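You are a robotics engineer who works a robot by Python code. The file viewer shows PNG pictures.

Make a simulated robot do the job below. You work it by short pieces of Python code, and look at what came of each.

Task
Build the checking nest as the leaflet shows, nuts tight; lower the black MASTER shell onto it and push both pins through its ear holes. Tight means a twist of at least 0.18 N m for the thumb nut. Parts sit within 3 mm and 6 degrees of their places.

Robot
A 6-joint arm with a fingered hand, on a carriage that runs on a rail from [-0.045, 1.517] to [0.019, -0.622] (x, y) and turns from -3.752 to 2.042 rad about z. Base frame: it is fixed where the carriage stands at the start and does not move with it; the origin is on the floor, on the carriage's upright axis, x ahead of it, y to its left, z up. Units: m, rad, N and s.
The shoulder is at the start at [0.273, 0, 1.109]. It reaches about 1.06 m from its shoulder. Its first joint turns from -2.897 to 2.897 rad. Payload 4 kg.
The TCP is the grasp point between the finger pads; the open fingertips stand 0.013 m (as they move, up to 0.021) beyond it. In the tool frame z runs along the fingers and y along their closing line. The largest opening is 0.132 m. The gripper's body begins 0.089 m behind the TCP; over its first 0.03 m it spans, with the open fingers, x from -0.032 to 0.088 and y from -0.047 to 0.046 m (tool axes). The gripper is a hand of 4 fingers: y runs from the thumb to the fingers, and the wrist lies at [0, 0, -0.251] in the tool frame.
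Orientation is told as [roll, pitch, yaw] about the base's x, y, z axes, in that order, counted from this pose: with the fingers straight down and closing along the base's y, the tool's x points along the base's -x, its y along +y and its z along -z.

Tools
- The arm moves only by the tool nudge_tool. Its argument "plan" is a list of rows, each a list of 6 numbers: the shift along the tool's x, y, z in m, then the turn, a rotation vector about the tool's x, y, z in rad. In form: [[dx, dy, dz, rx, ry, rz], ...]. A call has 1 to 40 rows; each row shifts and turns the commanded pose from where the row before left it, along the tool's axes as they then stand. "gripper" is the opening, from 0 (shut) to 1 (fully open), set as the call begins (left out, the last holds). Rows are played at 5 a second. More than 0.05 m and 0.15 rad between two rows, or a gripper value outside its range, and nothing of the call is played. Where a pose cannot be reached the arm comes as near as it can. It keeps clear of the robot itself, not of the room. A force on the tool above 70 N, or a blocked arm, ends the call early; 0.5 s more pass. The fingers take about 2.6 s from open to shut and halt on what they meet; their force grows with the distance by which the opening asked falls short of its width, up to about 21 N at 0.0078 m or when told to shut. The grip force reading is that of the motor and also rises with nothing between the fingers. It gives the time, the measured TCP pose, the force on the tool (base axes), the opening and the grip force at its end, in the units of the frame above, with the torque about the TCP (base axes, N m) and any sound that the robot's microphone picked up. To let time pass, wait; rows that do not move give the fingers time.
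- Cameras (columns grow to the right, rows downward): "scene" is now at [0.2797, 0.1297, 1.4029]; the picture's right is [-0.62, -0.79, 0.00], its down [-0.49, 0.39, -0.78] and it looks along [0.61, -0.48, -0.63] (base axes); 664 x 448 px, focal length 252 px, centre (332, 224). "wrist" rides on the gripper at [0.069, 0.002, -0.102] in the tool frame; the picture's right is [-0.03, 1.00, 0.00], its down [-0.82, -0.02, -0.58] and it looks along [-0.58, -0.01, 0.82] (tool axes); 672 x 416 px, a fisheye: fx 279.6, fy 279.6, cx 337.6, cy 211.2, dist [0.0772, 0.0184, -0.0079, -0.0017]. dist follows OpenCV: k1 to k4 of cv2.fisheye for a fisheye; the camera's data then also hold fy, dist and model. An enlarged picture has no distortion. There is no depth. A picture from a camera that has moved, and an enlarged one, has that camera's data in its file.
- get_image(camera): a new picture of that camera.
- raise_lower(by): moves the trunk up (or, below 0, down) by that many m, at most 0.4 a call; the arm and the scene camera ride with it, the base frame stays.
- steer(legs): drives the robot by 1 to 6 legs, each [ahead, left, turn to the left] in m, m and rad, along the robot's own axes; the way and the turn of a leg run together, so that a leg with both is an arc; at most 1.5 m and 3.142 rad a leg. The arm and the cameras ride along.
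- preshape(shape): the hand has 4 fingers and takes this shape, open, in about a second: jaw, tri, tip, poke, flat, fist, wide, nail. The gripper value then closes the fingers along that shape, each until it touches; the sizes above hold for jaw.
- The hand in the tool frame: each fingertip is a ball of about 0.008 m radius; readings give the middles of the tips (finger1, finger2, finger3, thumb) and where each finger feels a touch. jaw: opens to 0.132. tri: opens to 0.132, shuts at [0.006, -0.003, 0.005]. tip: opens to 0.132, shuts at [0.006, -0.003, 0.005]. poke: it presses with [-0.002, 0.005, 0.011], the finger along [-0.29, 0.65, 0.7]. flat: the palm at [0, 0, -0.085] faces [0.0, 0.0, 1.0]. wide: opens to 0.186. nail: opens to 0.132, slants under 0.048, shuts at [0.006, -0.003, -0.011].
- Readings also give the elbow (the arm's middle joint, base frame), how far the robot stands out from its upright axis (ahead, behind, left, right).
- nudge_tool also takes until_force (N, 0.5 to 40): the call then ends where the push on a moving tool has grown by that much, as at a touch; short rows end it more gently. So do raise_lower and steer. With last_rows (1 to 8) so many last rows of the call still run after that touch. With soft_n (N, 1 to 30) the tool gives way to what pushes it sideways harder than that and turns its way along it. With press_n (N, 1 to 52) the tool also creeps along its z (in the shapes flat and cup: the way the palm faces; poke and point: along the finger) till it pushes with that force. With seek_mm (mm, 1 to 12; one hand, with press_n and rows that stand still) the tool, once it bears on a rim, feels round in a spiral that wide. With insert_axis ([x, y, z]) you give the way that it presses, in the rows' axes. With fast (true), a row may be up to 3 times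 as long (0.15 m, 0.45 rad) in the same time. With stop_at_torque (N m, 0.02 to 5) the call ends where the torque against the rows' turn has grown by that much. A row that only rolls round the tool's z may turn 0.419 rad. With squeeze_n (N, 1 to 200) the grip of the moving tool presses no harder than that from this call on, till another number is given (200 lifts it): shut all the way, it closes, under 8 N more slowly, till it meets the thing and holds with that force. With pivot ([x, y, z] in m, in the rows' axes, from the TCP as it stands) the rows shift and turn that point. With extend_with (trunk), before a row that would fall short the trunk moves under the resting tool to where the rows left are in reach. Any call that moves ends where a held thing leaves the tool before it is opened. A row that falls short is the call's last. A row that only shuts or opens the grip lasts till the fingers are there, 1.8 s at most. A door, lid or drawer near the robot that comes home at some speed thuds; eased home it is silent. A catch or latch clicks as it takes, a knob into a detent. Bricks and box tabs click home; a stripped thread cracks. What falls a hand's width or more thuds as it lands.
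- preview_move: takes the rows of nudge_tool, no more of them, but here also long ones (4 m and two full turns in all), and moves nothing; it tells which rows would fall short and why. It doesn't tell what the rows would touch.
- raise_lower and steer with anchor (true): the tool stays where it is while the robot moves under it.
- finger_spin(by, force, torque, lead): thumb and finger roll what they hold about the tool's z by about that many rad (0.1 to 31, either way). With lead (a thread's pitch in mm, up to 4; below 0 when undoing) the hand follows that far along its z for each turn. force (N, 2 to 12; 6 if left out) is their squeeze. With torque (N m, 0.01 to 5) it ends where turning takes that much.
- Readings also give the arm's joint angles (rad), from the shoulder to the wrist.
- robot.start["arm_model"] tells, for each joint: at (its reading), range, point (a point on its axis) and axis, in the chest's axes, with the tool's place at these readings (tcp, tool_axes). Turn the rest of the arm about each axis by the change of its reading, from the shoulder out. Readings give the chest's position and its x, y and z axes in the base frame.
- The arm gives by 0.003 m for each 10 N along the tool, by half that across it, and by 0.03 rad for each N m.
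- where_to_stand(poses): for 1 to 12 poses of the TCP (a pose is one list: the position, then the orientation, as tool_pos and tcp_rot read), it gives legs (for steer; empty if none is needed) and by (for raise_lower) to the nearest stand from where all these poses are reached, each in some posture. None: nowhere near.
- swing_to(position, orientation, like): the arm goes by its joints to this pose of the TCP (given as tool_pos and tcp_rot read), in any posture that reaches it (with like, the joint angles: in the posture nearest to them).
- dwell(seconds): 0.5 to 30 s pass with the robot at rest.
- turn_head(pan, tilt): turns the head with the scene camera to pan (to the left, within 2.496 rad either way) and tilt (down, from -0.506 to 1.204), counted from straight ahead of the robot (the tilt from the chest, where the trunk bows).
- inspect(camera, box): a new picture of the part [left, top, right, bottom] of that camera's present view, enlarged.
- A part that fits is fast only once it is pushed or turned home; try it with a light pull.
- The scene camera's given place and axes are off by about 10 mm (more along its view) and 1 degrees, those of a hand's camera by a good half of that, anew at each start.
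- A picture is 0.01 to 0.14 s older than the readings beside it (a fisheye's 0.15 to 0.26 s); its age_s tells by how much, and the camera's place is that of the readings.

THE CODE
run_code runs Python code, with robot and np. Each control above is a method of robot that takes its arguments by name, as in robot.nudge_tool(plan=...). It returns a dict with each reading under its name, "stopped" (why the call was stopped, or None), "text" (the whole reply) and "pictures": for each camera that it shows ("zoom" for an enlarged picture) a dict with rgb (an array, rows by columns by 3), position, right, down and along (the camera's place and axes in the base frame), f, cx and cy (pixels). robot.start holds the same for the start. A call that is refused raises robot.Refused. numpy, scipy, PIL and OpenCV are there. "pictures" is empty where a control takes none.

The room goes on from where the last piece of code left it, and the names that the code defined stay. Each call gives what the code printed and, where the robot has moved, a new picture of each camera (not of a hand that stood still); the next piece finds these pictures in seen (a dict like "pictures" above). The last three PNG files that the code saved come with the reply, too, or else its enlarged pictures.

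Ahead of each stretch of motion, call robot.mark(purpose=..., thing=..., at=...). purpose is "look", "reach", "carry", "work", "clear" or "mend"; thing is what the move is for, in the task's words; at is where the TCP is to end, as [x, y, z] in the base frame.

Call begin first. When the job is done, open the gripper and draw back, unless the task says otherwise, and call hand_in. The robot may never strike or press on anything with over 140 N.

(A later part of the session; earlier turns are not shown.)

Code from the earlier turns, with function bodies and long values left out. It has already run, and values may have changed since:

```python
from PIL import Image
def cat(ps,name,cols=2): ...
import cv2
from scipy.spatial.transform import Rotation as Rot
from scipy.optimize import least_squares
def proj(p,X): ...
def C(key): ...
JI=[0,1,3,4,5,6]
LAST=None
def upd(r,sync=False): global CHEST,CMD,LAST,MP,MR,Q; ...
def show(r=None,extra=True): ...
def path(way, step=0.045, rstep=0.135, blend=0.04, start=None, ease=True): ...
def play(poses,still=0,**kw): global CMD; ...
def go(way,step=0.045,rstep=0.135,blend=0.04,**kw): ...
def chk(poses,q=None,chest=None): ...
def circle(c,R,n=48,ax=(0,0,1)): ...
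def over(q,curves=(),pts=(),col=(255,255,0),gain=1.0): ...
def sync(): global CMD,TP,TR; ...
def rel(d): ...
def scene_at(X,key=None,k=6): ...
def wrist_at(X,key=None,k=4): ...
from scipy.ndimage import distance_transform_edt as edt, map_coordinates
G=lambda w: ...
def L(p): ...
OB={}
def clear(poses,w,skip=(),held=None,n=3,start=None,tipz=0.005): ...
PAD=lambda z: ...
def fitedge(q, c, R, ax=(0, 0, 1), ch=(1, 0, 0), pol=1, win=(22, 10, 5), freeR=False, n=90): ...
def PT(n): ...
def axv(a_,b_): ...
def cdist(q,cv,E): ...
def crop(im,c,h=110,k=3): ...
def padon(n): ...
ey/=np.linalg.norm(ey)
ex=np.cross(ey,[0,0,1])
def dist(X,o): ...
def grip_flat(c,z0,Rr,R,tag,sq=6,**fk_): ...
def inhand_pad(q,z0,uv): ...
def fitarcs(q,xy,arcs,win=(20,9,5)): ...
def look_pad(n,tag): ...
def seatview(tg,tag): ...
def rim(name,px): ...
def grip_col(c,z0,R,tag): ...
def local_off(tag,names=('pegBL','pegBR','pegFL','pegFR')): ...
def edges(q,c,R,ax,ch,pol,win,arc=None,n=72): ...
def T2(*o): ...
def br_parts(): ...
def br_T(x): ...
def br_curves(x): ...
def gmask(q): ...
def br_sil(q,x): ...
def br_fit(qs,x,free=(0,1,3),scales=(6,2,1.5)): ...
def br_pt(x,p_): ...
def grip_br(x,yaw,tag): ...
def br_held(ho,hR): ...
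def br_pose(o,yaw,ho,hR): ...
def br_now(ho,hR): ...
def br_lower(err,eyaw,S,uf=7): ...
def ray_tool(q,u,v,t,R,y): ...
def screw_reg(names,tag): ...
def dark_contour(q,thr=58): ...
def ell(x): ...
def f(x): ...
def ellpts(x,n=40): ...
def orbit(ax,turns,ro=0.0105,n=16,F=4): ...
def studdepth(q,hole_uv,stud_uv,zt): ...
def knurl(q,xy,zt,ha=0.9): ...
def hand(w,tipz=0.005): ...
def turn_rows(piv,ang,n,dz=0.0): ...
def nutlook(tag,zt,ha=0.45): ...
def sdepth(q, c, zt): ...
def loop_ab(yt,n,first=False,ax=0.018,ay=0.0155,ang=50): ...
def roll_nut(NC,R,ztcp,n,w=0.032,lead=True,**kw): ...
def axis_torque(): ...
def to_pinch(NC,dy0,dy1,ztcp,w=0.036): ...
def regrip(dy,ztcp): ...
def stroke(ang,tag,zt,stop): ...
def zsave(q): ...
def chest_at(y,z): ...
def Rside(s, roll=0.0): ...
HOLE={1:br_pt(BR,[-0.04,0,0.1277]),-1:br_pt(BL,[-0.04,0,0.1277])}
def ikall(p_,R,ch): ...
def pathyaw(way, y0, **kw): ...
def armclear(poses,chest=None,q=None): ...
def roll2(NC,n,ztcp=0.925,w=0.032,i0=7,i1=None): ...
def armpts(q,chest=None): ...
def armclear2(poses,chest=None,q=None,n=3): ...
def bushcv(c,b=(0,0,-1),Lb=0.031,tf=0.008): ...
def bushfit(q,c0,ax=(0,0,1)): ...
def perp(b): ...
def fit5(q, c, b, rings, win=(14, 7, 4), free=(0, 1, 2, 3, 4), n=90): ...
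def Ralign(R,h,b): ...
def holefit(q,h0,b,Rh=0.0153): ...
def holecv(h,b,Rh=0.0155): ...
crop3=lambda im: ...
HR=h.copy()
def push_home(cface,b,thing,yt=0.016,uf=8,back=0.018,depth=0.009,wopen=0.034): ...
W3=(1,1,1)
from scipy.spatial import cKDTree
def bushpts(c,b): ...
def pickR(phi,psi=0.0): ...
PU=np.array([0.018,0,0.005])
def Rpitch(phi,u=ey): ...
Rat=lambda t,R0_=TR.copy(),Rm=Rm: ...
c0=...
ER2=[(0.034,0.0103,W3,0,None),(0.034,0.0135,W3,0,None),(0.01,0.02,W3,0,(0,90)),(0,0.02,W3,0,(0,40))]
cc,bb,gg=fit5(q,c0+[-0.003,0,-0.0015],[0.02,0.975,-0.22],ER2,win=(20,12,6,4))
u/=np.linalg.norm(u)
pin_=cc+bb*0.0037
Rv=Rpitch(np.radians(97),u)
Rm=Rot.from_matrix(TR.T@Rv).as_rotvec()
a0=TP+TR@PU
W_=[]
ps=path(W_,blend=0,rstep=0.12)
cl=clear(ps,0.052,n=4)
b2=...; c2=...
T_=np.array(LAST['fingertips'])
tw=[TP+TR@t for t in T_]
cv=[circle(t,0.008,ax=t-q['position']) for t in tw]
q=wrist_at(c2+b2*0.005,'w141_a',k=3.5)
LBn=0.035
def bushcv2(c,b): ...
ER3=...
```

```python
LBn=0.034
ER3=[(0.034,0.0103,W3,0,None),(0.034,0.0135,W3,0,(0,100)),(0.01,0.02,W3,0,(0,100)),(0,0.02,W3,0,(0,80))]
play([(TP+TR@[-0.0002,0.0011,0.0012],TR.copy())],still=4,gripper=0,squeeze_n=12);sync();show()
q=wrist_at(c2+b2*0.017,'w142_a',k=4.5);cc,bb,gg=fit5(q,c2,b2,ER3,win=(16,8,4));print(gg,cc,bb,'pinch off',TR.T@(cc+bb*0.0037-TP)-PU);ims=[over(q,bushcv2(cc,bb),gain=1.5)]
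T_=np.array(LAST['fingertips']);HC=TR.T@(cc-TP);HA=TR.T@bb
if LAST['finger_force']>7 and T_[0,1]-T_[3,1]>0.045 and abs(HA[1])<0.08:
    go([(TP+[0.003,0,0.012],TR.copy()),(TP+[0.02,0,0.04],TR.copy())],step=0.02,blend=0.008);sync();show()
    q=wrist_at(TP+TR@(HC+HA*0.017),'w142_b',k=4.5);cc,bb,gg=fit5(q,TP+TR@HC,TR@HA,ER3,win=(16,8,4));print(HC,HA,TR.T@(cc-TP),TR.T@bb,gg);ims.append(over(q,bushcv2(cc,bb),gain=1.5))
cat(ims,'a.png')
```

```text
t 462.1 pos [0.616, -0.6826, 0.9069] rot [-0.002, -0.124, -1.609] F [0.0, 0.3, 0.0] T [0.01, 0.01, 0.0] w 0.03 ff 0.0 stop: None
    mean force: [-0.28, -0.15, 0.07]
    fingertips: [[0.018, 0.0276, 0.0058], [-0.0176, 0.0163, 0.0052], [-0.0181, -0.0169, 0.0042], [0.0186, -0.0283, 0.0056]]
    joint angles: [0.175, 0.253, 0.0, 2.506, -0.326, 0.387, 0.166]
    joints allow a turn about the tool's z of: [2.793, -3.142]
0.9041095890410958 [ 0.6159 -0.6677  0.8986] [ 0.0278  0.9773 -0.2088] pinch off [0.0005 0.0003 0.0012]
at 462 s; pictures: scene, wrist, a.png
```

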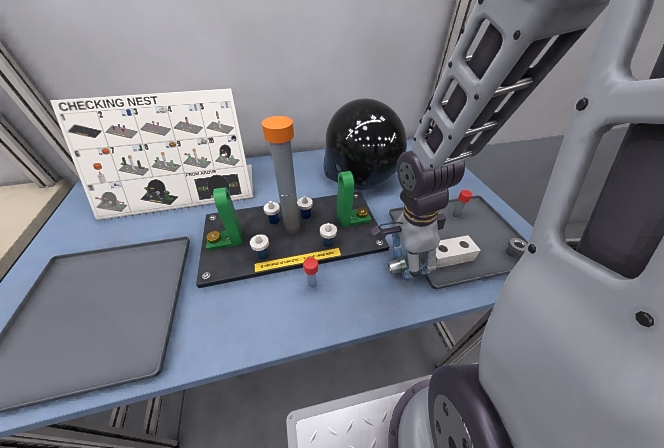

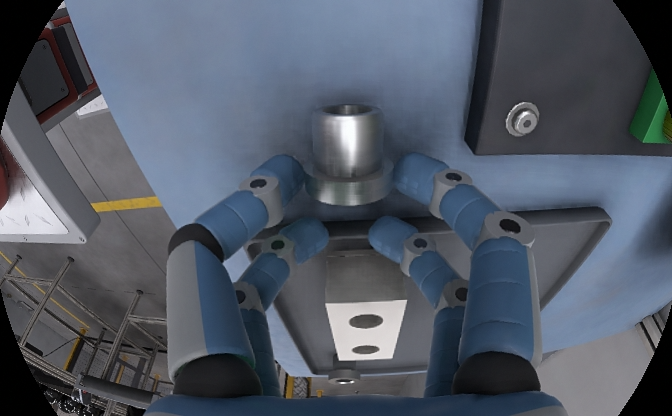

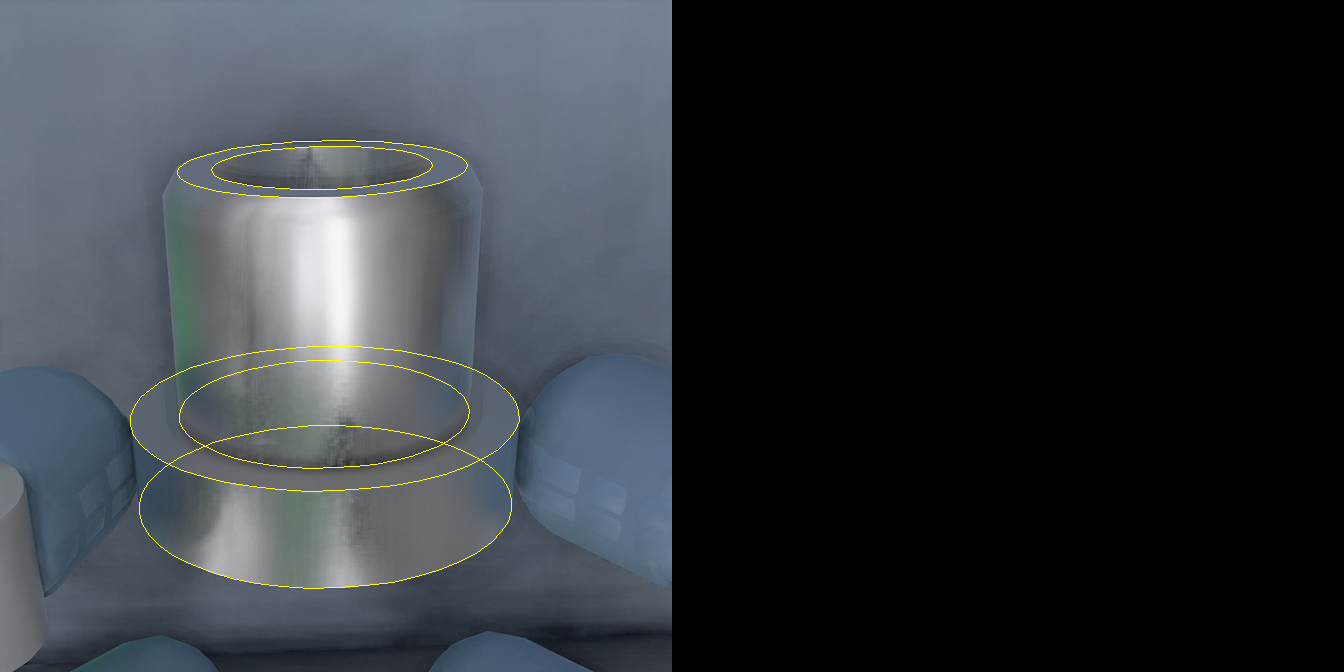

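```python
play([],still=5);sync();show()
q=wrist_at(c2+b2*0.017,'w143_a',k=4.5);cc,bb,gg=fit5(q,cc,bb,ER3,win=(16,8,4));print(gg,cc,bb,'pinch off',TR.T@(cc+bb*0.0037-TP)-PU);ims=[over(q,bushcv2(cc,bb),gain=1.5)]
T_=np.array(LAST['fingertips']);HC=TR.T@(cc-TP);HA=TR.T@bb
if LAST['finger_force']>7 and T_[0,1]-T_[3,1]>0.045 and abs(HA[1])<0.08:
    go([(TP+[0.003,0,0.012],TR.copy()),(TP+[0.02,0,0.04],TR.copy())],step=0.02,blend=0.008);sync();show()
    q=wrist_at(TP+TR@(HC+HA*0.017),'w143_b',k=4.5);cc,bb,gg=fit5(q,TP+TR@HC,TR@HA,ER3,win=(16,8,4));print(HC,HA,TR.T@(cc-TP),TR.T@bb,gg);ims.append(over(q,bushcv2(cc,bb),gain=1.5))
cat(ims,'a.png')
```

```text
t 463.3 pos [0.616, -0.6827, 0.9066] rot [-0.002, -0.124, -1.609] F [-0.8, 0.4, -0.2] T [-0.04, -0.02, -0.03] w 0.0231 ff 12.6 stop: None
    mean force: [0.0, 0.14, -0.06]
    fingertips: [[0.0176, 0.0253, 0.0045], [-0.0181, 0.0046, 0.0038], [-0.0189, -0.0057, 0.0034], [0.019, -0.0253, 0.0054]]
    touch: [[0.0193, 0.0207, 0.0025], -, -, [0.0188, -0.0197, 0.0033]]
    joint angles: [0.173, 0.253, 0.0, 2.506, -0.328, 0.386, 0.169]
    joints allow a turn about the tool's z of: [2.793, -3.142]
0.8721461187214612 [ 0.6165 -0.6674  0.8994] [ 0.025   0.971  -0.2365] pinch off [0.0006 0.0008 0.0001]
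t 464.6 pos [0.6356, -0.6809, 0.9453] rot [-0.002, -0.124, -1.608] F [0.2, -0.2, -1.3] T [-0.05, -0.03, 0.0] w 0.0231 ff 12.3 stop: None
    fingertips: [[0.0176, 0.0253, 0.0045], [-0.0181, 0.0046, 0.0038], [-0.0189, -0.0057, 0.0034], [0.019, -0.0253, 0.0054]]
    touch: [[0.0186, 0.0203, 0.0033], -, -, [0.0188, -0.0195, 0.0033]]
    joint angles: [0.161, 0.183, 0.0, 2.426, -0.243, 0.532, 0.087]
    joints allow a turn about the tool's z of: [2.793, -2.967]
[0.015  0.0008 0.0047] [ 0.9929 -0.0106  0.1158] [0.0151 0.0009 0.0041] [ 0.9809 -0.0113  0.1928] 0.8133333333333334
at 465 s; pictures: scene, wrist, a.png
```

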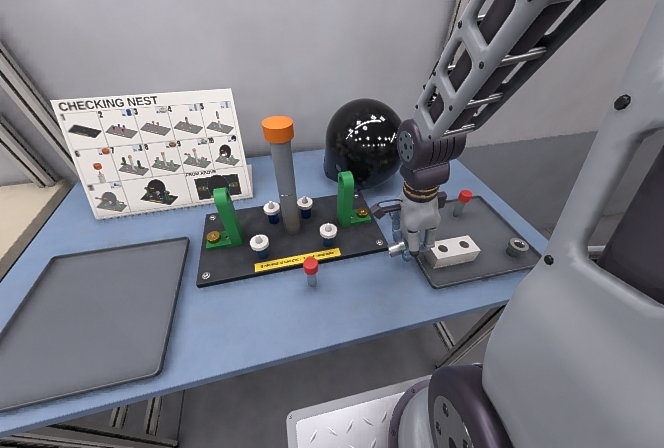

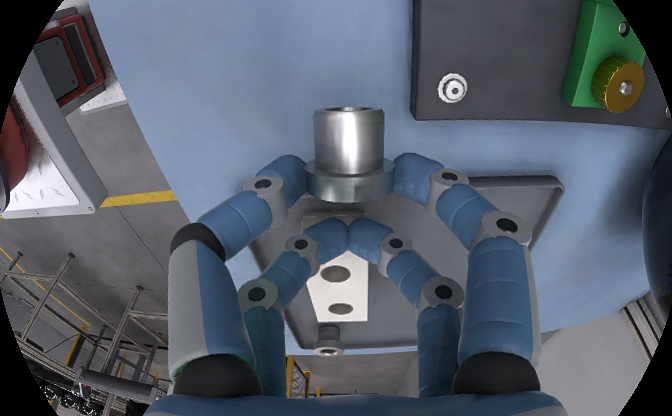

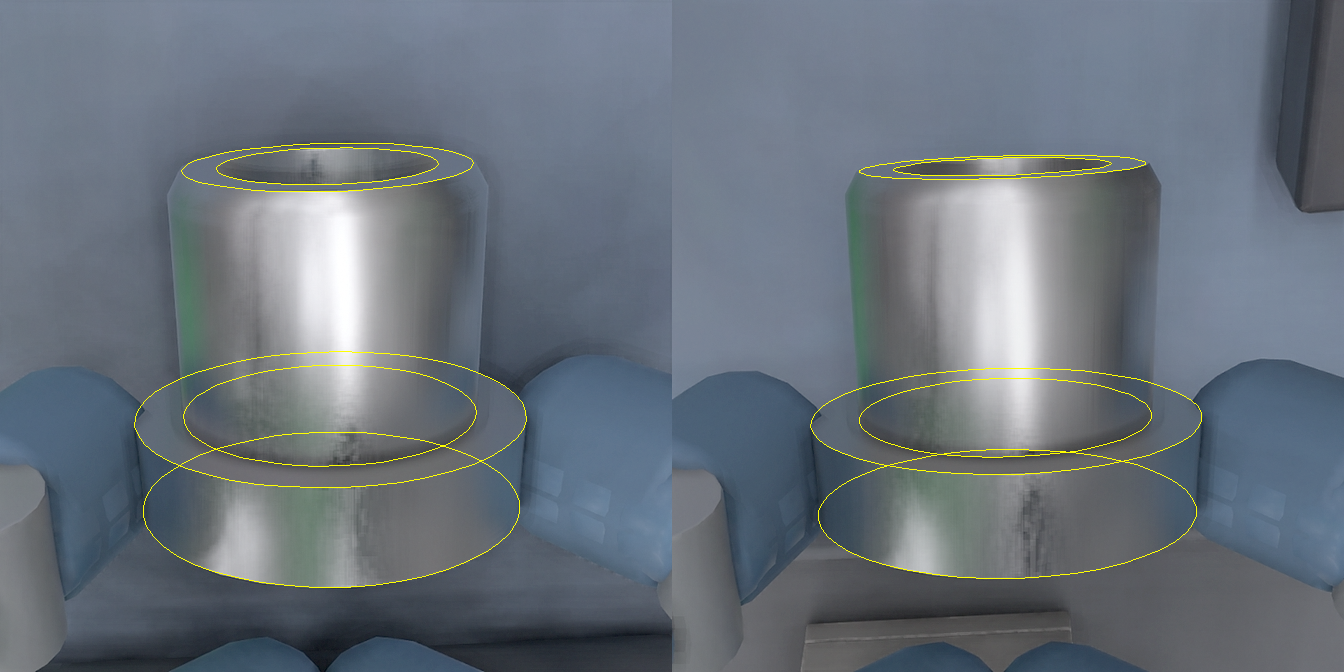

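```python
HC=TR.T@(cc-TP);HA=TR.T@bb;LB=0.034
Ri=Ralign(TR,HA,ey);hov=HR-ey*(0.012+LB)-Ri@HC
way=[([0.70,-0.675,1.01],Ralign(TR,HA,(bb+ey)/np.linalg.norm(bb+ey))),(hov+[-0.01,-0.008,0],Ri),(hov,Ri)]
ps=path(way,blend=0.025,step=0.035);held=np.array([[*(HC+HA*t),r] for t,r in((0.005,0.012),(0.022,0.012))])
cl=clear(ps,0.036,skip=('bush1',),held=held,n=4);print(cl,armclear2(ps));chk(ps)
if cl[0][1]>0.006:
    robot.mark(purpose='carry',thing='bush 1',at=L(HR-ey*0.01-Ri@HC));play(ps,gripper=0,squeeze_n=16);sync();show()
    q=wrist_at(TP+TR@(HC+HA*0.028),'w144_a',k=3.5);cc,bb,gg=fit5(q,TP+TR@HC,TR@HA,ER3,win=(16,8,4));print(HC,HA,TR.T@(cc-TP),TR.T@bb,gg,'axis',bb-ey,'end',cc+bb*LB-HR)
    s=scene_at(HR-ey*0.018,'s144_a',k=6)
    cat([over(q,bushcv2(cc,bb)+holecv(HR,ey),gain=1.5),crop3(over(s,bushcv2(cc,bb)+holecv(HR,ey),gain=1.5))],'a.png')
```

```text
[('brR', 0.013), ('shell', 0.038), ('block', 0.039), ('plate', 0.045)] [('shell', 0.119), ('brR', 0.123), ('column_cap', 0.178)]
n 7 worst 0.0 qmin [ 0.1718  0.177   1.8902 -0.1717  0.5801 -0.3514] qmax [0.2147 0.3536 2.3802 0.2278 0.965  0.0052]
t 466.5 pos [0.7898, -0.6428, 1.0256] rot [-0.019, 0.195, -1.558] F [-0.1, 0.8, -1.3] T [-0.08, -0.01, 0.02] w 0.0229 ff 15.8 stop: None
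    fingertips: [[0.0185, 0.0243, 0.005], [-0.0181, 0.0046, 0.0038], [-0.018, -0.005, 0.0032], [0.019, -0.0253, 0.0054]]
    touch: [[0.0186, 0.0198, 0.0026], -, -, [0.0192, -0.0191, 0.0026]]
    joint angles: [0.188, 0.354, 0.0, 1.881, 0.227, 0.976, -0.337]
    joints allow a turn about the tool's z of: [3.316, -2.618]
[0.0151 0.0009 0.0041] [ 0.9809 -0.0113  0.1928] [0.0144 0.0003 0.0031] [ 0.9641 -0.0076  0.2644] 0.6043478260869565 axis [ 0.0045 -0.0028 -0.0728] end [ 0.0017 -0.0136  0.0001]
at 466 s; pictures: scene, wrist, a.png
```

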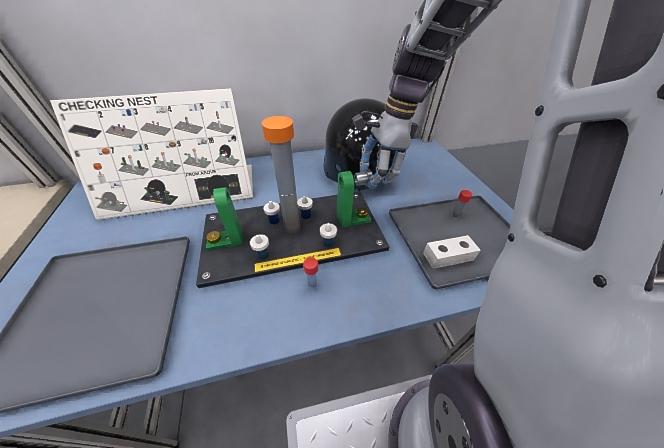

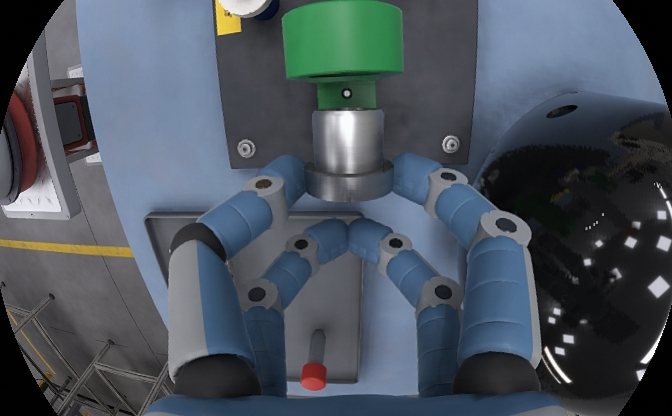

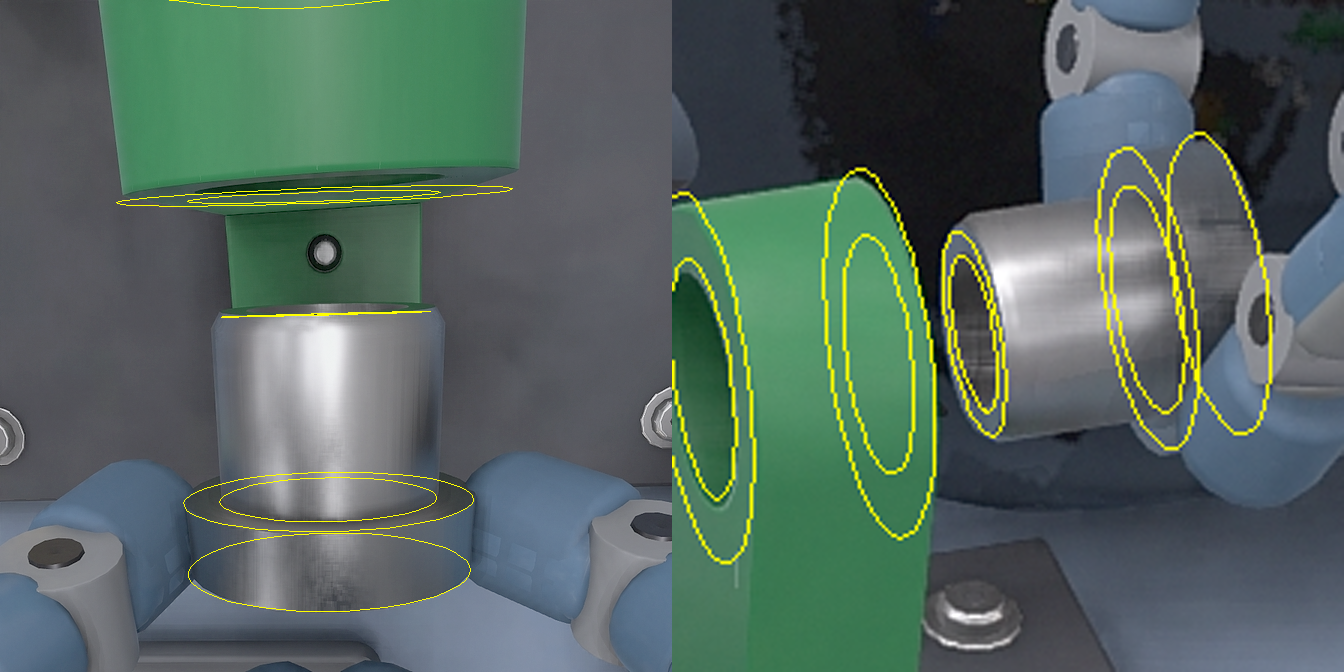

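```python
def fitN(views,c,b,win=(12,6,4),free=(0,1,2,3,4),n=90,basis=None):
    c=np.array(c,float);b=np.array(b,float);free=list(free)
    for wn in win:
        a1,a2=perp(b);D=[]
        for q,rings,wt in views:
          for off,Rr,ch,pol,arc in rings:
            im=cv2.GaussianBlur(q['rgb'].astype(np.float32)@np.array(ch,np.float32),(0,0),1.0);t=np.linspace(0,2*np.pi,n,endpoint=False);U=np.outer(np.cos(t),a1)+np.outer(np.sin(t),a2)
            uv=proj(q,c+b*off+Rr*U);nr=np.roll(uv,-1,0)-np.roll(uv,1,0);nr=np.stack([nr[:,1],-nr[:,0]],1);nr/=np.linalg.norm(nr,axis=1)[:,None]
            if ((uv-uv.mean(0))*nr).sum()<0: nr=-nr
            w_=wn/wt;tt=np.arange(-w_,w_+.05,.25);S=uv[:,None]+nr[:,None]*tt[None,:,None];g=-np.gradient(map_coordinates(im,[S[...,1]-.5,S[...,0]-.5],order=1,mode='nearest'),axis=1)*2;g=g*pol if pol else abs(g)
            E=S[np.arange(n),g.argmax(1)];ok=(g.max(1)>0.8)&(uv[:,0]>3)&(uv[:,1]>3)&(uv[:,0]<q['rgb'].shape[1]-3)&(uv[:,1]<q['rgb'].shape[0]-3)
            if callable(arc): ok&=arc(U)
            elif arc is not None:
                d=q['position']-c;d=d-b*(d@b);d/=np.linalg.norm(d);an=np.degrees(np.arccos(np.clip(U@d,-1,1)));ok&=(an>=arc[0])&(an<=arc[1])
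            D.append((q,off*b+Rr*U[ok],E[ok],nr[ok]*wt))
        B_=np.array([a1,a2,b]) if basis is None else np.array(basis)
        def T(y):
            x=np.zeros(5);x[free]=y;return c+x[:3]@B_,Rot.from_rotvec(a1*x[3]+a2*x[4]).as_matrix()
        def f(y):
            c_,R_=T(y);return np.concatenate([((proj(q,c_+X@R_.T)-E)*nr).sum(1) for q,X,E,nr in D if len(X)])
        s=least_squares(f,np.zeros(len(free)),loss='cauchy',f_scale=1.5,x_scale=np.array([.001,.001,.001,.02,.02])[free],jac='3-point');c,R_=T(s.x);b=R_@b
    return c,b,float(np.mean(abs(s.fun)<2))
def vbasis(q,X):
    d=X-q['position'];d/=np.linalg.norm(d);a1,a2=perp(d);return [a1,a2,d]
def shifted(q,d): q=dict(q);q['position']=np.array(q['position'])-d;return q
GR=(-1,2,-1);upper=lambda U:U[:,2]>0.05
qw=wrist_at(HR-ey*0.011,'w145_a',k=2.7);s=C('s144_a')
best=[]
for Rh in(0.0155,0.016,0.0165):
    hs,_,gs=fitN([(s,[(0.024,Rh,W3,-1,None),(0,0.024,GR,1,lambda U:(U[:,2]>0.05)&(U@ex<0.3))],1)],HR,ey,win=(7,4,2),free=(0,1),basis=vbasis(s,HR));print(Rh,hs-HR,gs);best.append((gs,Rh,hs))
_,Rh,hs=max(best,key=lambda t:t[0])
hw,_,gw=fitN([(qw,[(0,0.024,W3,0,upper),(0.024,0.024,GR,1,upper)],1)],HR,ey,win=(14,7,4),free=(0,1,2));print('wrist',hw-HR,gw)
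s2=shifted(s,hs-hw)
VS=[(qw,[(0.01,0.02,W3,0,(0,80)),(0,0.02,W3,0,(0,80)),(0.032,0.016,W3,0,(75,105))],1),(s2,[(0.034,0.0103,W3,0,None),(0.034,0.0135,W3,0,(90,180)),(0,0.02,W3,0,lambda U:U[:,2]>0.5),(0.01,0.02,W3,0,lambda U:U[:,2]>0.6)],2)]
c3,b3,g3=fitN(VS,cc+[0,0,0.001],(bb+ey)/2);print(g3,'axis',b3-ey,'end',c3+b3*LB-hw,'back',c3+ey*LB-hw)
cat([over(qw,bushcv2(c3,b3)+holecv(hw,ey,Rh),gain=1.5),crop3(over(s2,bushcv2(c3,b3)+holecv(hw,ey,Rh),gain=1.5))],'a.png')
```

```text
0.0155 [-0.0007  0.0002 -0.0011] 1.0
0.016 [-0.0007  0.0002 -0.0011] 0.9913793103448276
0.0165 [-0.0011  0.0002 -0.0015] 0.9090909090909091
wrist [0.0011 0.0009 0.0012] 0.7922077922077922
0.6666666666666666 axis [-0.0021 -0.001  -0.0172] end [ 0.0001 -0.0127  0.0035] back [ 0.0002 -0.0126  0.0041]
at 466 s; pictures: a.png
```

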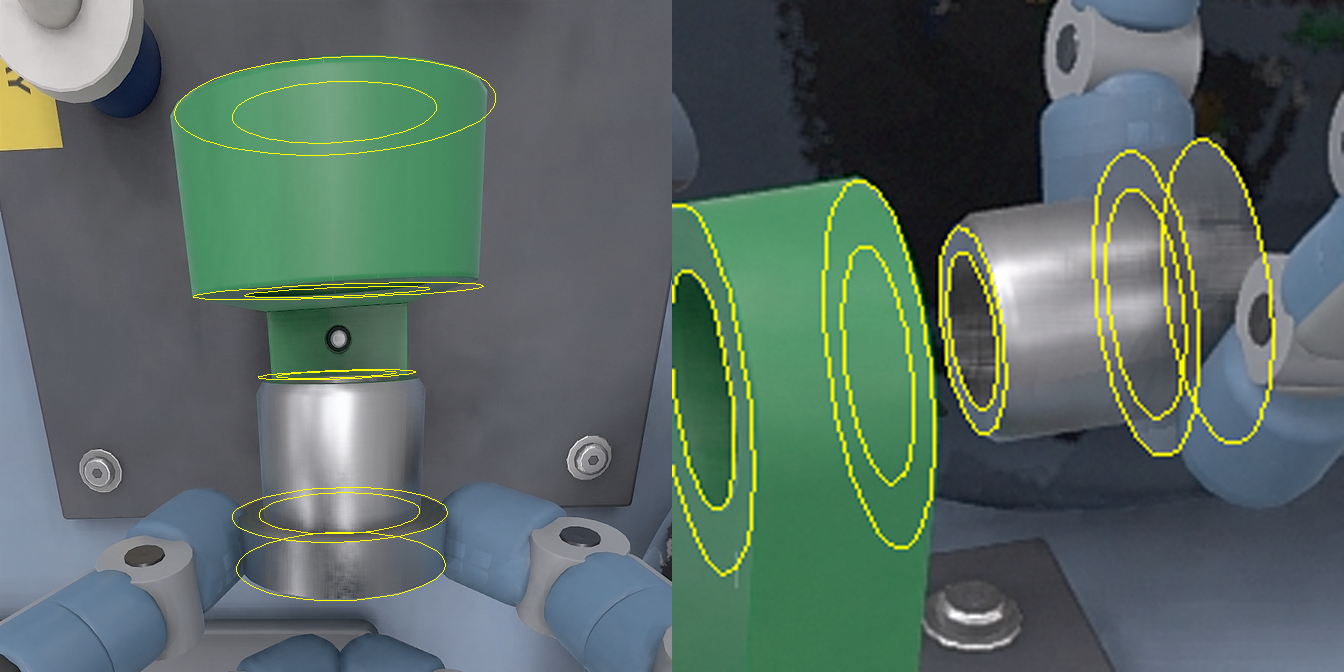

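```python
def silcyl(q,c,b,Rr,ts,ch=W3,win=8,pol=0):
    # signed offsets (m) of a cylinder's two outlines at the axial places ts, across the view
    im=cv2.GaussianBlur(q['rgb'].astype(np.float32)@np.array(ch,np.float32),(0,0),0.9);out=[]
    for t in ts:
        X=c+b*t;d=X-q['position'];d=d-b*(d@b);D=np.linalg.norm(d);d/=D;n=np.cross(b,d);n*=np.sign(n[2] if abs(n[2])>0.5 else n[0]);r=[]
        for sg in(1,-1):
            xs=sg*Rr/np.sqrt(1-(Rr/D)**2)+np.linspace(-0.003,0.003,121);uv=proj(q,X+np.outer(xs,n));v=map_coordinates(im,[uv[:,1]-.5,uv[:,0]-.5],order=1);g=np.gradient(v);g=abs(g) if not pol else -sg*pol*g;r.append(xs[g.argmax()])
        out.append(((r[0]+r[1])/2,(r[0]-r[1])/2))
    return np.array(out),n
p0=TP.copy()
go([(TP+[-0.0004,0,-0.0036]+ey*0.0095,TR.copy())],step=0.012);sync();print(TP-p0)
qw=wrist_at(HR-ey*0.006,'w146_a',k=2.7);s=scene_at(HR-ey*0.012,'s146_a',k=6)
hs,_,gs=fitN([(s,[(0.024,0.0158,W3,-1,None),(0,0.024,GR,1,lambda U:(U[:,2]>0.05)&(U@ex<0.3))],1)],HR,ey,win=(7,4,2),free=(0,1),basis=vbasis(s,HR));print(hs-HR,gs)
o,n=silcyl(s,hs,ey,0.016,[-0.009,-0.012,-0.015,-0.018]);print('scene',o.T,n)
o,n=silcyl(qw,hw,ey,0.024,[0.002,0.008,0.015,0.022],ch=GR,pol=1);print('wrist bracket',o.T,n)
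o,n=silcyl(qw,hw,ey,0.016,[-0.007,-0.010,-0.014,-0.018]);print('wrist bush',o.T,n)
cat([over(qw,gain=1.5),crop3(over(s,holecv(hs,ey,0.0158)+[circle(hs-ey*t,0.016,ax=ey) for t in(0.012,0.022)],gain=1.5))],'a.png')
```

```text
[-0.0018  0.008  -0.0051]
[-0.0008  0.0002 -0.0011] 1.0
scene [[-0.0014 -0.0013 -0.0013 -0.0013]
 [ 0.0148  0.015   0.015   0.015 ]] [0.6048 0.0177 0.7962]
wrist bracket [[-0.0015 -0.0016 -0.0019 -0.002 ]
 [ 0.024   0.0239  0.0239  0.0239]] [0.9995 0.0292 0.0115]
wrist bush [[-0.0012 -0.0011 -0.0012 -0.0012]
 [ 0.0144  0.0145  0.0146  0.0146]] [0.9995 0.0292 0.0115]
at 467 s; pictures: scene, wrist, a.png
```

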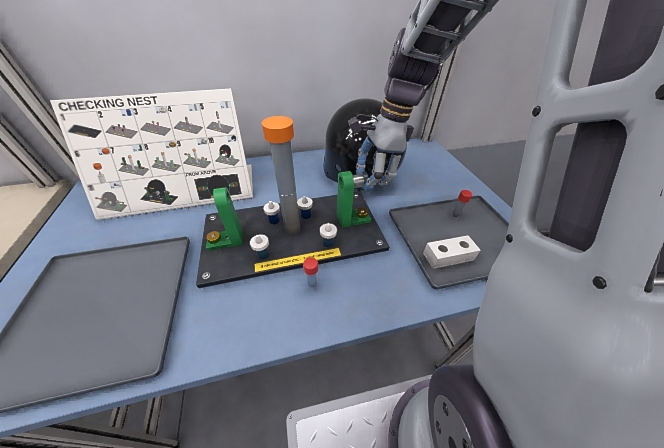

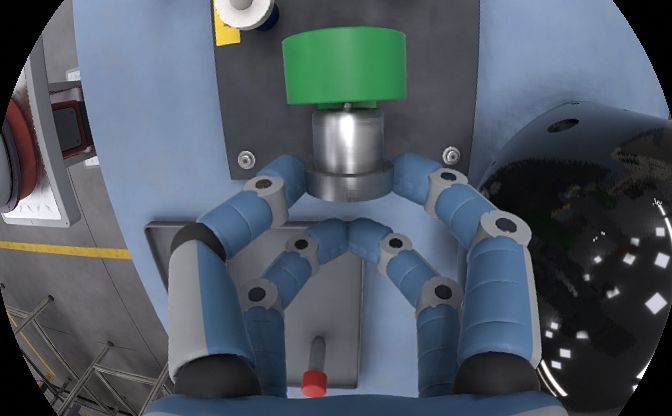

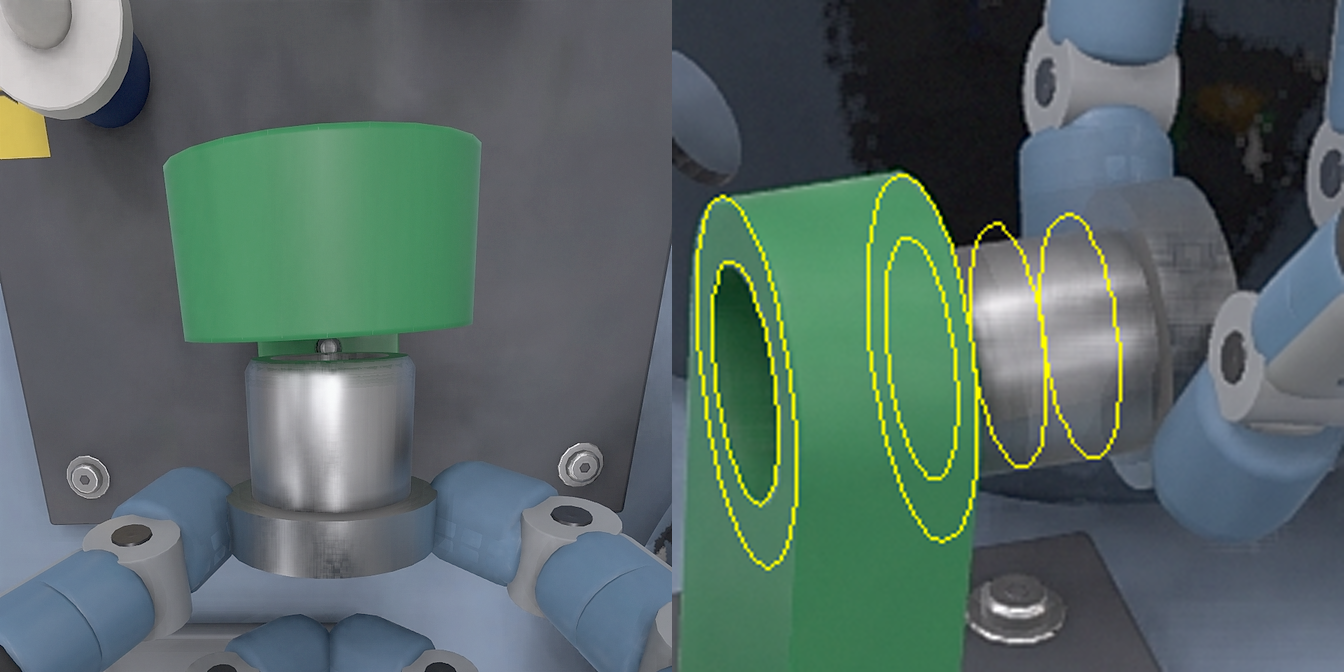

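```python
robot.mark(purpose='work',thing='bush 1',at=L(TP+ey*0.027));p0=TP.copy();lat=np.array([-0.0002,0,0.0018])
play([rel(ey*t+lat) for t in(0.0015,0.005,0.009,0.013,0.017,0.021,0.025,0.030)],until_force=7);sync();show();print('moved',(TP-p0)@ey,TP-p0)
qw=wrist_at(HR-ey*0.002,'w147_a',k=3.5);s=scene_at(HR-ey*0.002,'s147_a',k=6)
cat([over(qw,gain=1.5),crop3(over(s,gain=1.5))],'a.png')
```

```text
t 469.1 pos [0.7874, -0.6045, 1.0239] rot [-0.017, 0.193, -1.559] F [0.5, -4.0, -2.8] T [-0.06, -0.03, 0.12] w 0.0229 ff 16.6 stop: None
    fingertips: [[0.0185, 0.0243, 0.005], [-0.0181, 0.0046, 0.0038], [-0.018, -0.005, 0.0032], [0.0183, -0.0256, 0.0057]]
    touch: [[0.0189, 0.0198, 0.0028], -, -, [0.019, -0.0203, 0.004]]
    joint angles: [0.115, 0.339, 0.0, 1.913, 0.236, 0.944, -0.272]
    joints allow a turn about the tool's z of: [3.142, -2.618]
moved 0.029668723118251552 [-0.0029  0.0296  0.0024]
at 469 s; pictures: scene, wrist, a.png
```

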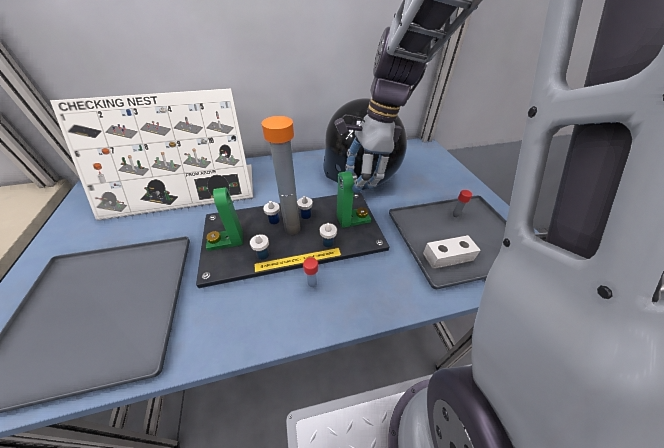

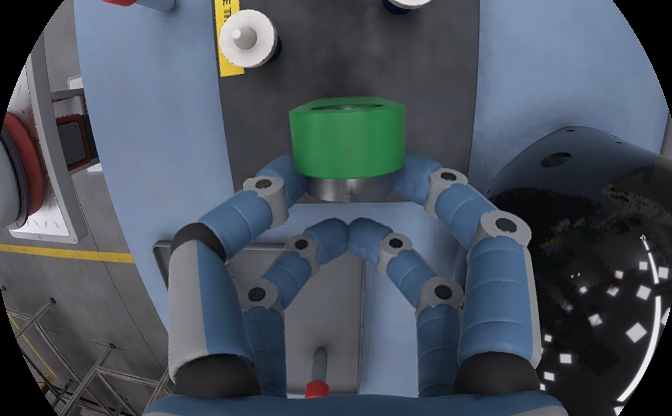

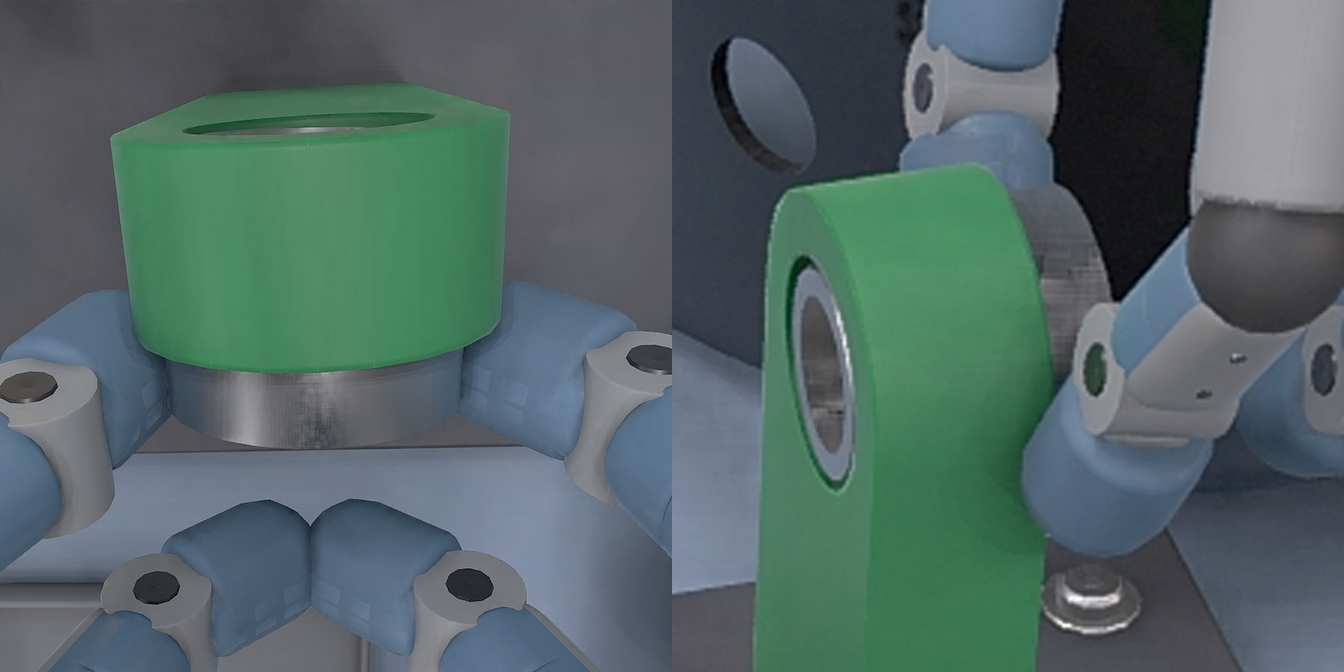

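```python
def gapR(tag,h0,b):
    s=scene_at(h0,tag,k=6)
    hs,_,gs=fitN([(s,[(0.024,0.0158,GR,-1,None),(0.024,0.024,W3,0,lambda U:(U[:,2]>0.3)&(U@ex>-0.2))],1)],h0,b,win=(7,4,2),free=(0,1),basis=vbasis(s,h0))
    ce,_,ge=fitN([(s,[(0,0.0135,W3,1,None)],1)],hs+b*0.023,b,win=(5,3,2),free=(0,1),basis=[b,[0,0,1],ex])
    return s,hs,ce,(ce-hs)@b-0.024,gs,ge
p0=TP.copy()
play([rel(ey*t) for t in(0.002,0.004)],until_force=8);sync();show();print('moved',(TP-p0)@ey)
s,hs,ce,gp,gs,ge=gapR('s148_a',HR,ey);print('end vs inner face',gp,gs,ge,ce-hs)
qw=wrist_at(HR-ey*0.002,'w148_a',k=3.5)
cat([over(qw,gain=1.5),crop3(over(s,holecv(hs,ey,0.0158)+[circle(ce,0.0135,ax=ey),circle(ce-ey*0.034,0.02,ax=ey)],gain=1.5))],'a.png')
```

```text
t 470.2 pos [0.7876, -0.604, 1.0238] rot [-0.016, 0.191, -1.552] F [-0.6, -5.9, -1.7] T [-0.02, 0.03, 0.08] w 0.0228 ff 16.5 stop: stopped in row 2: the force on the tool changed by as much as was asked; the commanded pose now lies on the row's line, as far along as the tool got
    fingertips: [[0.0185, 0.0243, 0.005], [-0.0181, 0.0046, 0.0038], [-0.018, -0.005, 0.0032], [0.0183, -0.0256, 0.0057]]
    touch: [[0.0187, 0.0196, 0.0036], -, -, [0.0192, -0.0197, 0.0043]]
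    joint angles: [0.113, 0.339, 0.0, 1.913, 0.232, 0.944, -0.274]
    joints allow a turn about the tool's z of: [3.142, -2.618]
    stopped in row 2: the force on the tool changed by as much as was asked; the commanded pose now lies on the row's line, as far along as the tool got
moved -0.00020274841691270292
end vs inner face -7.891202159601013e-05 0.963963963963964 1.0 [-0.0007  0.0239 -0.0005]
at 470 s; pictures: scene, wrist, a.png
```

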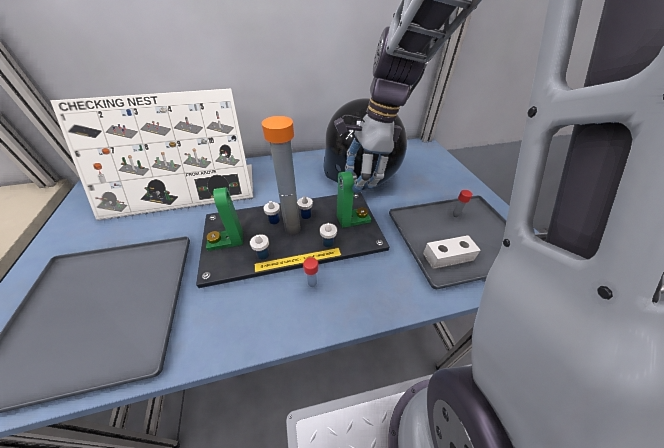

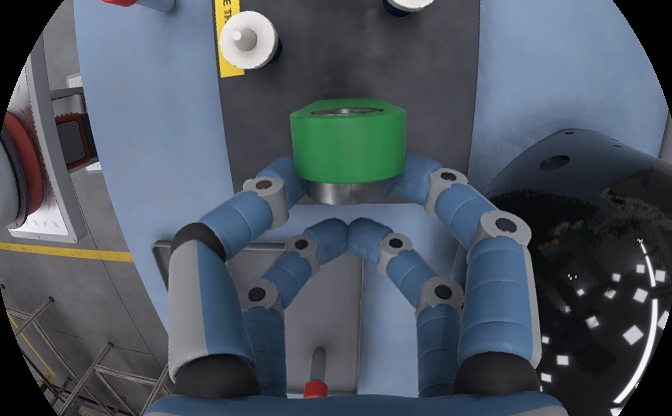

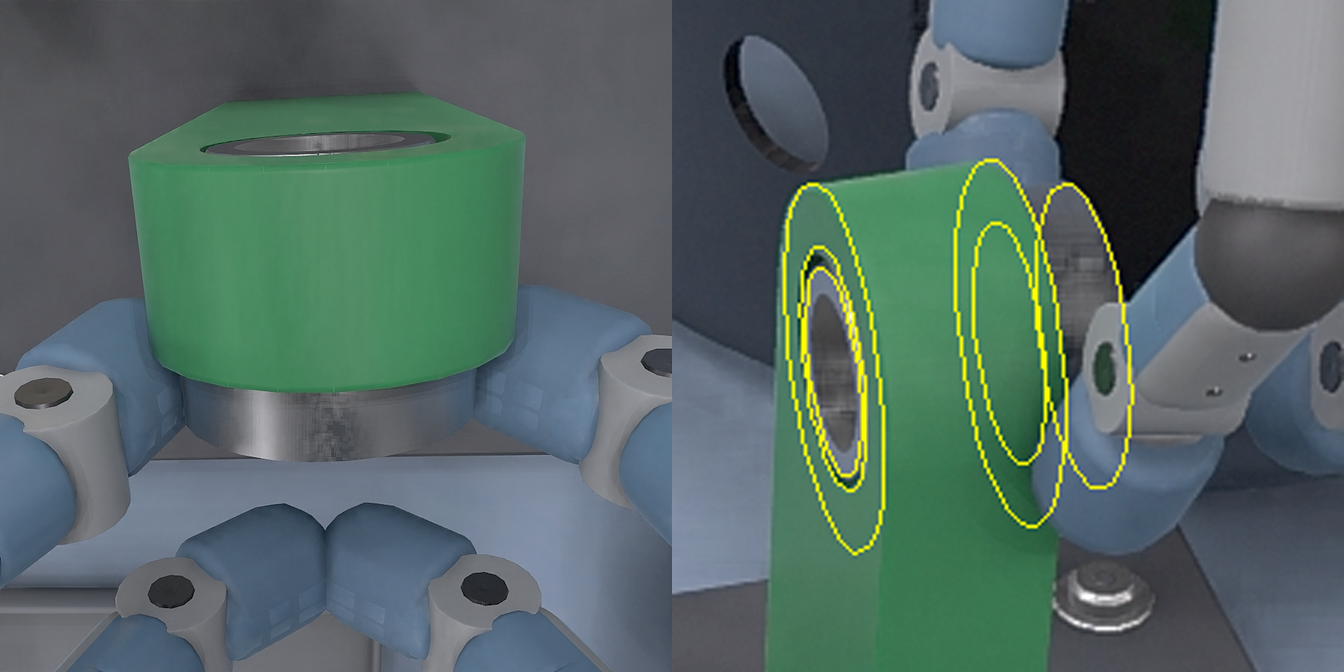

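```python
robot.mark(purpose='clear',thing='bush 1',at=L(TP+[0,-0.02,0.05]))
play([],still=1,gripper=G(0.056));sync();show()
s,hs,ce,gp,gs,ge=gapR('s149_a',HR,ey);print('end vs inner face',gp,gs,ge,ce-hs)
qw=wrist_at(HR-ey*0.002,'w149_a',k=3.5)
cat([over(qw,gain=1.5),crop3(over(s,gain=1.5))],'a.png')
```

```text
t 472.8 pos [0.7876, -0.6046, 1.0237] rot [-0.015, 0.192, -1.558] F [-1.1, -0.6, 1.0] T [0.02, 0.0, -0.02] w 0.0592 ff 0.1 stop: None
    mean force: [0.06, -0.76, -0.46]
    fingertips: [[0.0176, 0.0379, 0.0042], [-0.0178, 0.0354, 0.005], [-0.0175, -0.0345, 0.0052], [0.0182, -0.0384, 0.0054]]
    joint angles: [0.115, 0.339, 0.0, 1.913, 0.234, 0.944, -0.274]
    joints allow a turn about the tool's z of: [3.142, -2.618]
end vs inner face -2.621881153805697e-05 0.990990990990991 1.0 [-0.0007  0.024  -0.0014]
at 473 s; pictures: scene, wrist, a.png
```

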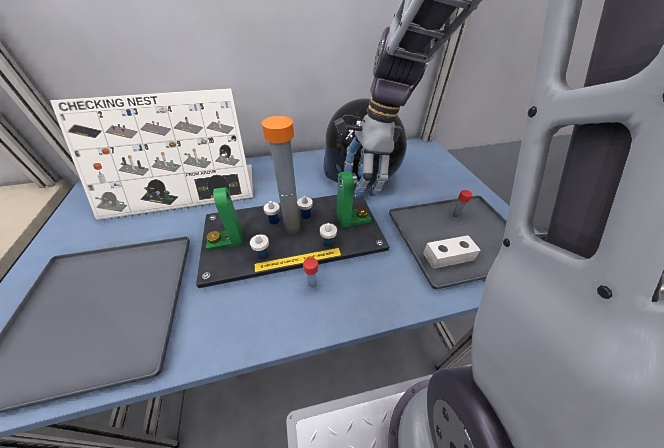

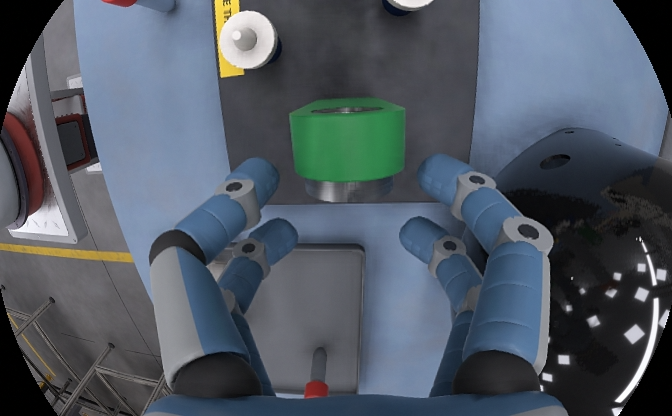

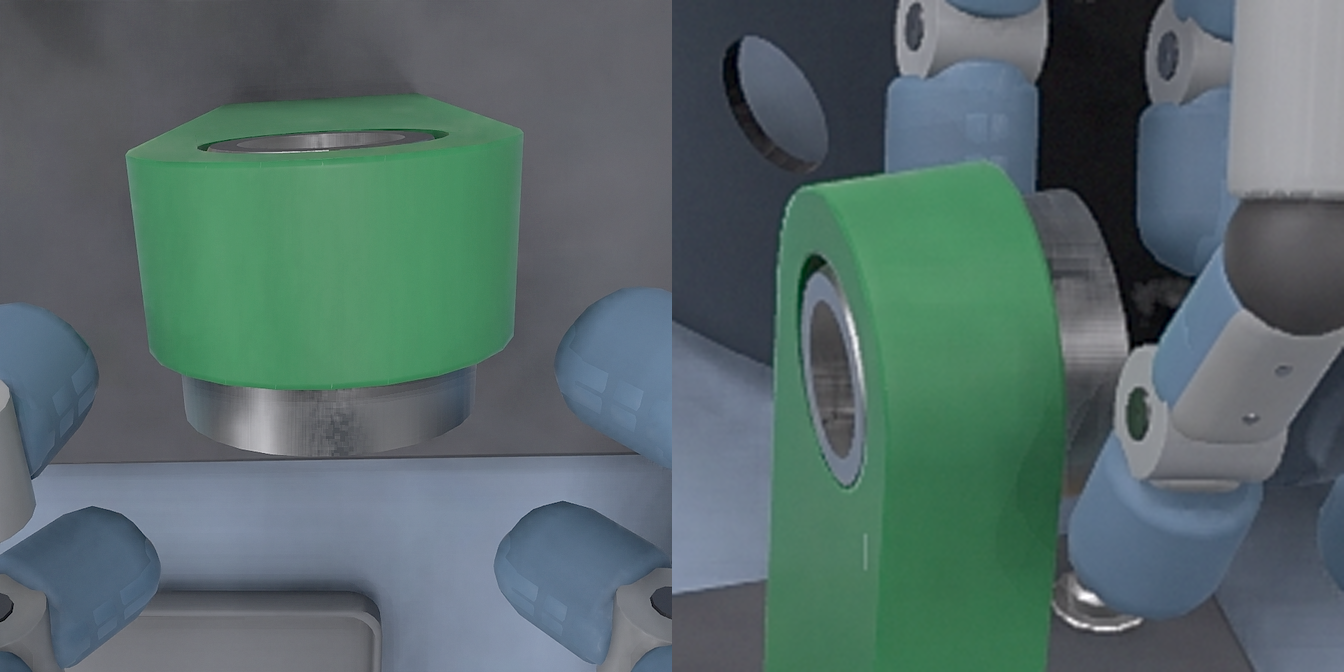

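```python
HR=hw.copy()+[-0.0012,0,-0.001];print(HR)
OB['bush1']=('p',cKDTree(bushpts(HR-ey*0.01,ey)))
B2=np.array([0.6025,-0.9537,0.9175]);OB['bush2']=('p',cKDTree(bushpts(B2,np.array([0,0,-1.]))))
PD=np.array([-0.018,0,0.005]);Rb2=Rpitch(np.radians(22));pb=B2+[0,0,-0.0037]-Rb2@PD
sync()
way=[(TP-ey*0.04+[0,0,0.005],Rpitch(np.radians(76))),([0.66,-0.82,1.04],Rpitch(np.radians(50))),([0.606,-0.975,0.995],Rpitch(np.radians(26))),(pb-Rb2[:,2]*0.022+[0,0,0.012],Rb2)]
ps=path(way,blend=0.035);cl=clear(ps,0.056,n=5);print(cl,armclear2(ps));qs=chk(ps);print(qs[-1][JI],clear([(pb,Rb2),(pb,Rb2)],0.056,n=3))
RiL=Rpitch(np.radians(115));print(ikall(HOLE[-1]+ey*0.04,RiL,CHEST))
if cl[0][1]>0.004 and cl[1][1]>0.004:
    robot.mark(purpose='clear',thing='bush 1',at=L(way[0][0]));play(ps[:2])
    robot.mark(purpose='reach',thing='bush 2',at=L(pb));play(ps[2:]);sync();show(extra=False)
    DN=np.array([0,0,-1.]);TOP=[(0,0.02,W3,0,None),(0,0.01206,W3,0,None),(0.01,0.02,W3,0,(0,60))]
    q=wrist_at(B2+DN*0.008,'w150_a',k=6);cc,bb,gg=fit5(q,B2,DN,TOP,win=(24,12,6,4),free=(0,1,2));print(cc,gg)
    s=scene_at(HR,'s150_a',k=6)
    cat([over(q,bushcv2(cc,bb),gain=1.3),crop3(over(s,gain=1.3))],'a.png')
```

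```text
[ 0.7885 -0.5778  1.0231]
[('bush1', 0.016), ('bush2', 0.018), ('brR', 0.023), ('trayR', 0.035), ('shell', 0.038)] [('table', 0.097), ('shell', 0.122), ('trayR', 0.132)]
n 12 worst 0.0 qmin [ 0.1751  0.3428  1.3003  0.2642  0.9641 -1.2318] qmax [ 1.1004  1.0257  1.9259  0.4524  1.9322 -0.3573]
[ 1.1004  1.0257  1.3003  0.4374  1.9322 -1.2318] [('bush2', 0.007), ('trayR', 0.016), ('block', 0.088)]
[[-0.77, 0.72, 1.32, -0.32, 1.42, 0.84], [-0.77, 0.72, 1.32, 2.82, -1.42, -2.3]]
t 476.3 pos [0.6017, -0.9704, 0.9509] rot [0.011, 1.188, -1.532] F [0.0, 0.4, 0.5] T [0.03, -0.02, 0.0] w 0.0568 ff 0.1 stop: None
[ 0.6034 -0.9516  0.9167] 0.9665071770334929
at 476 s; pictures: scene, wrist, a.png
```

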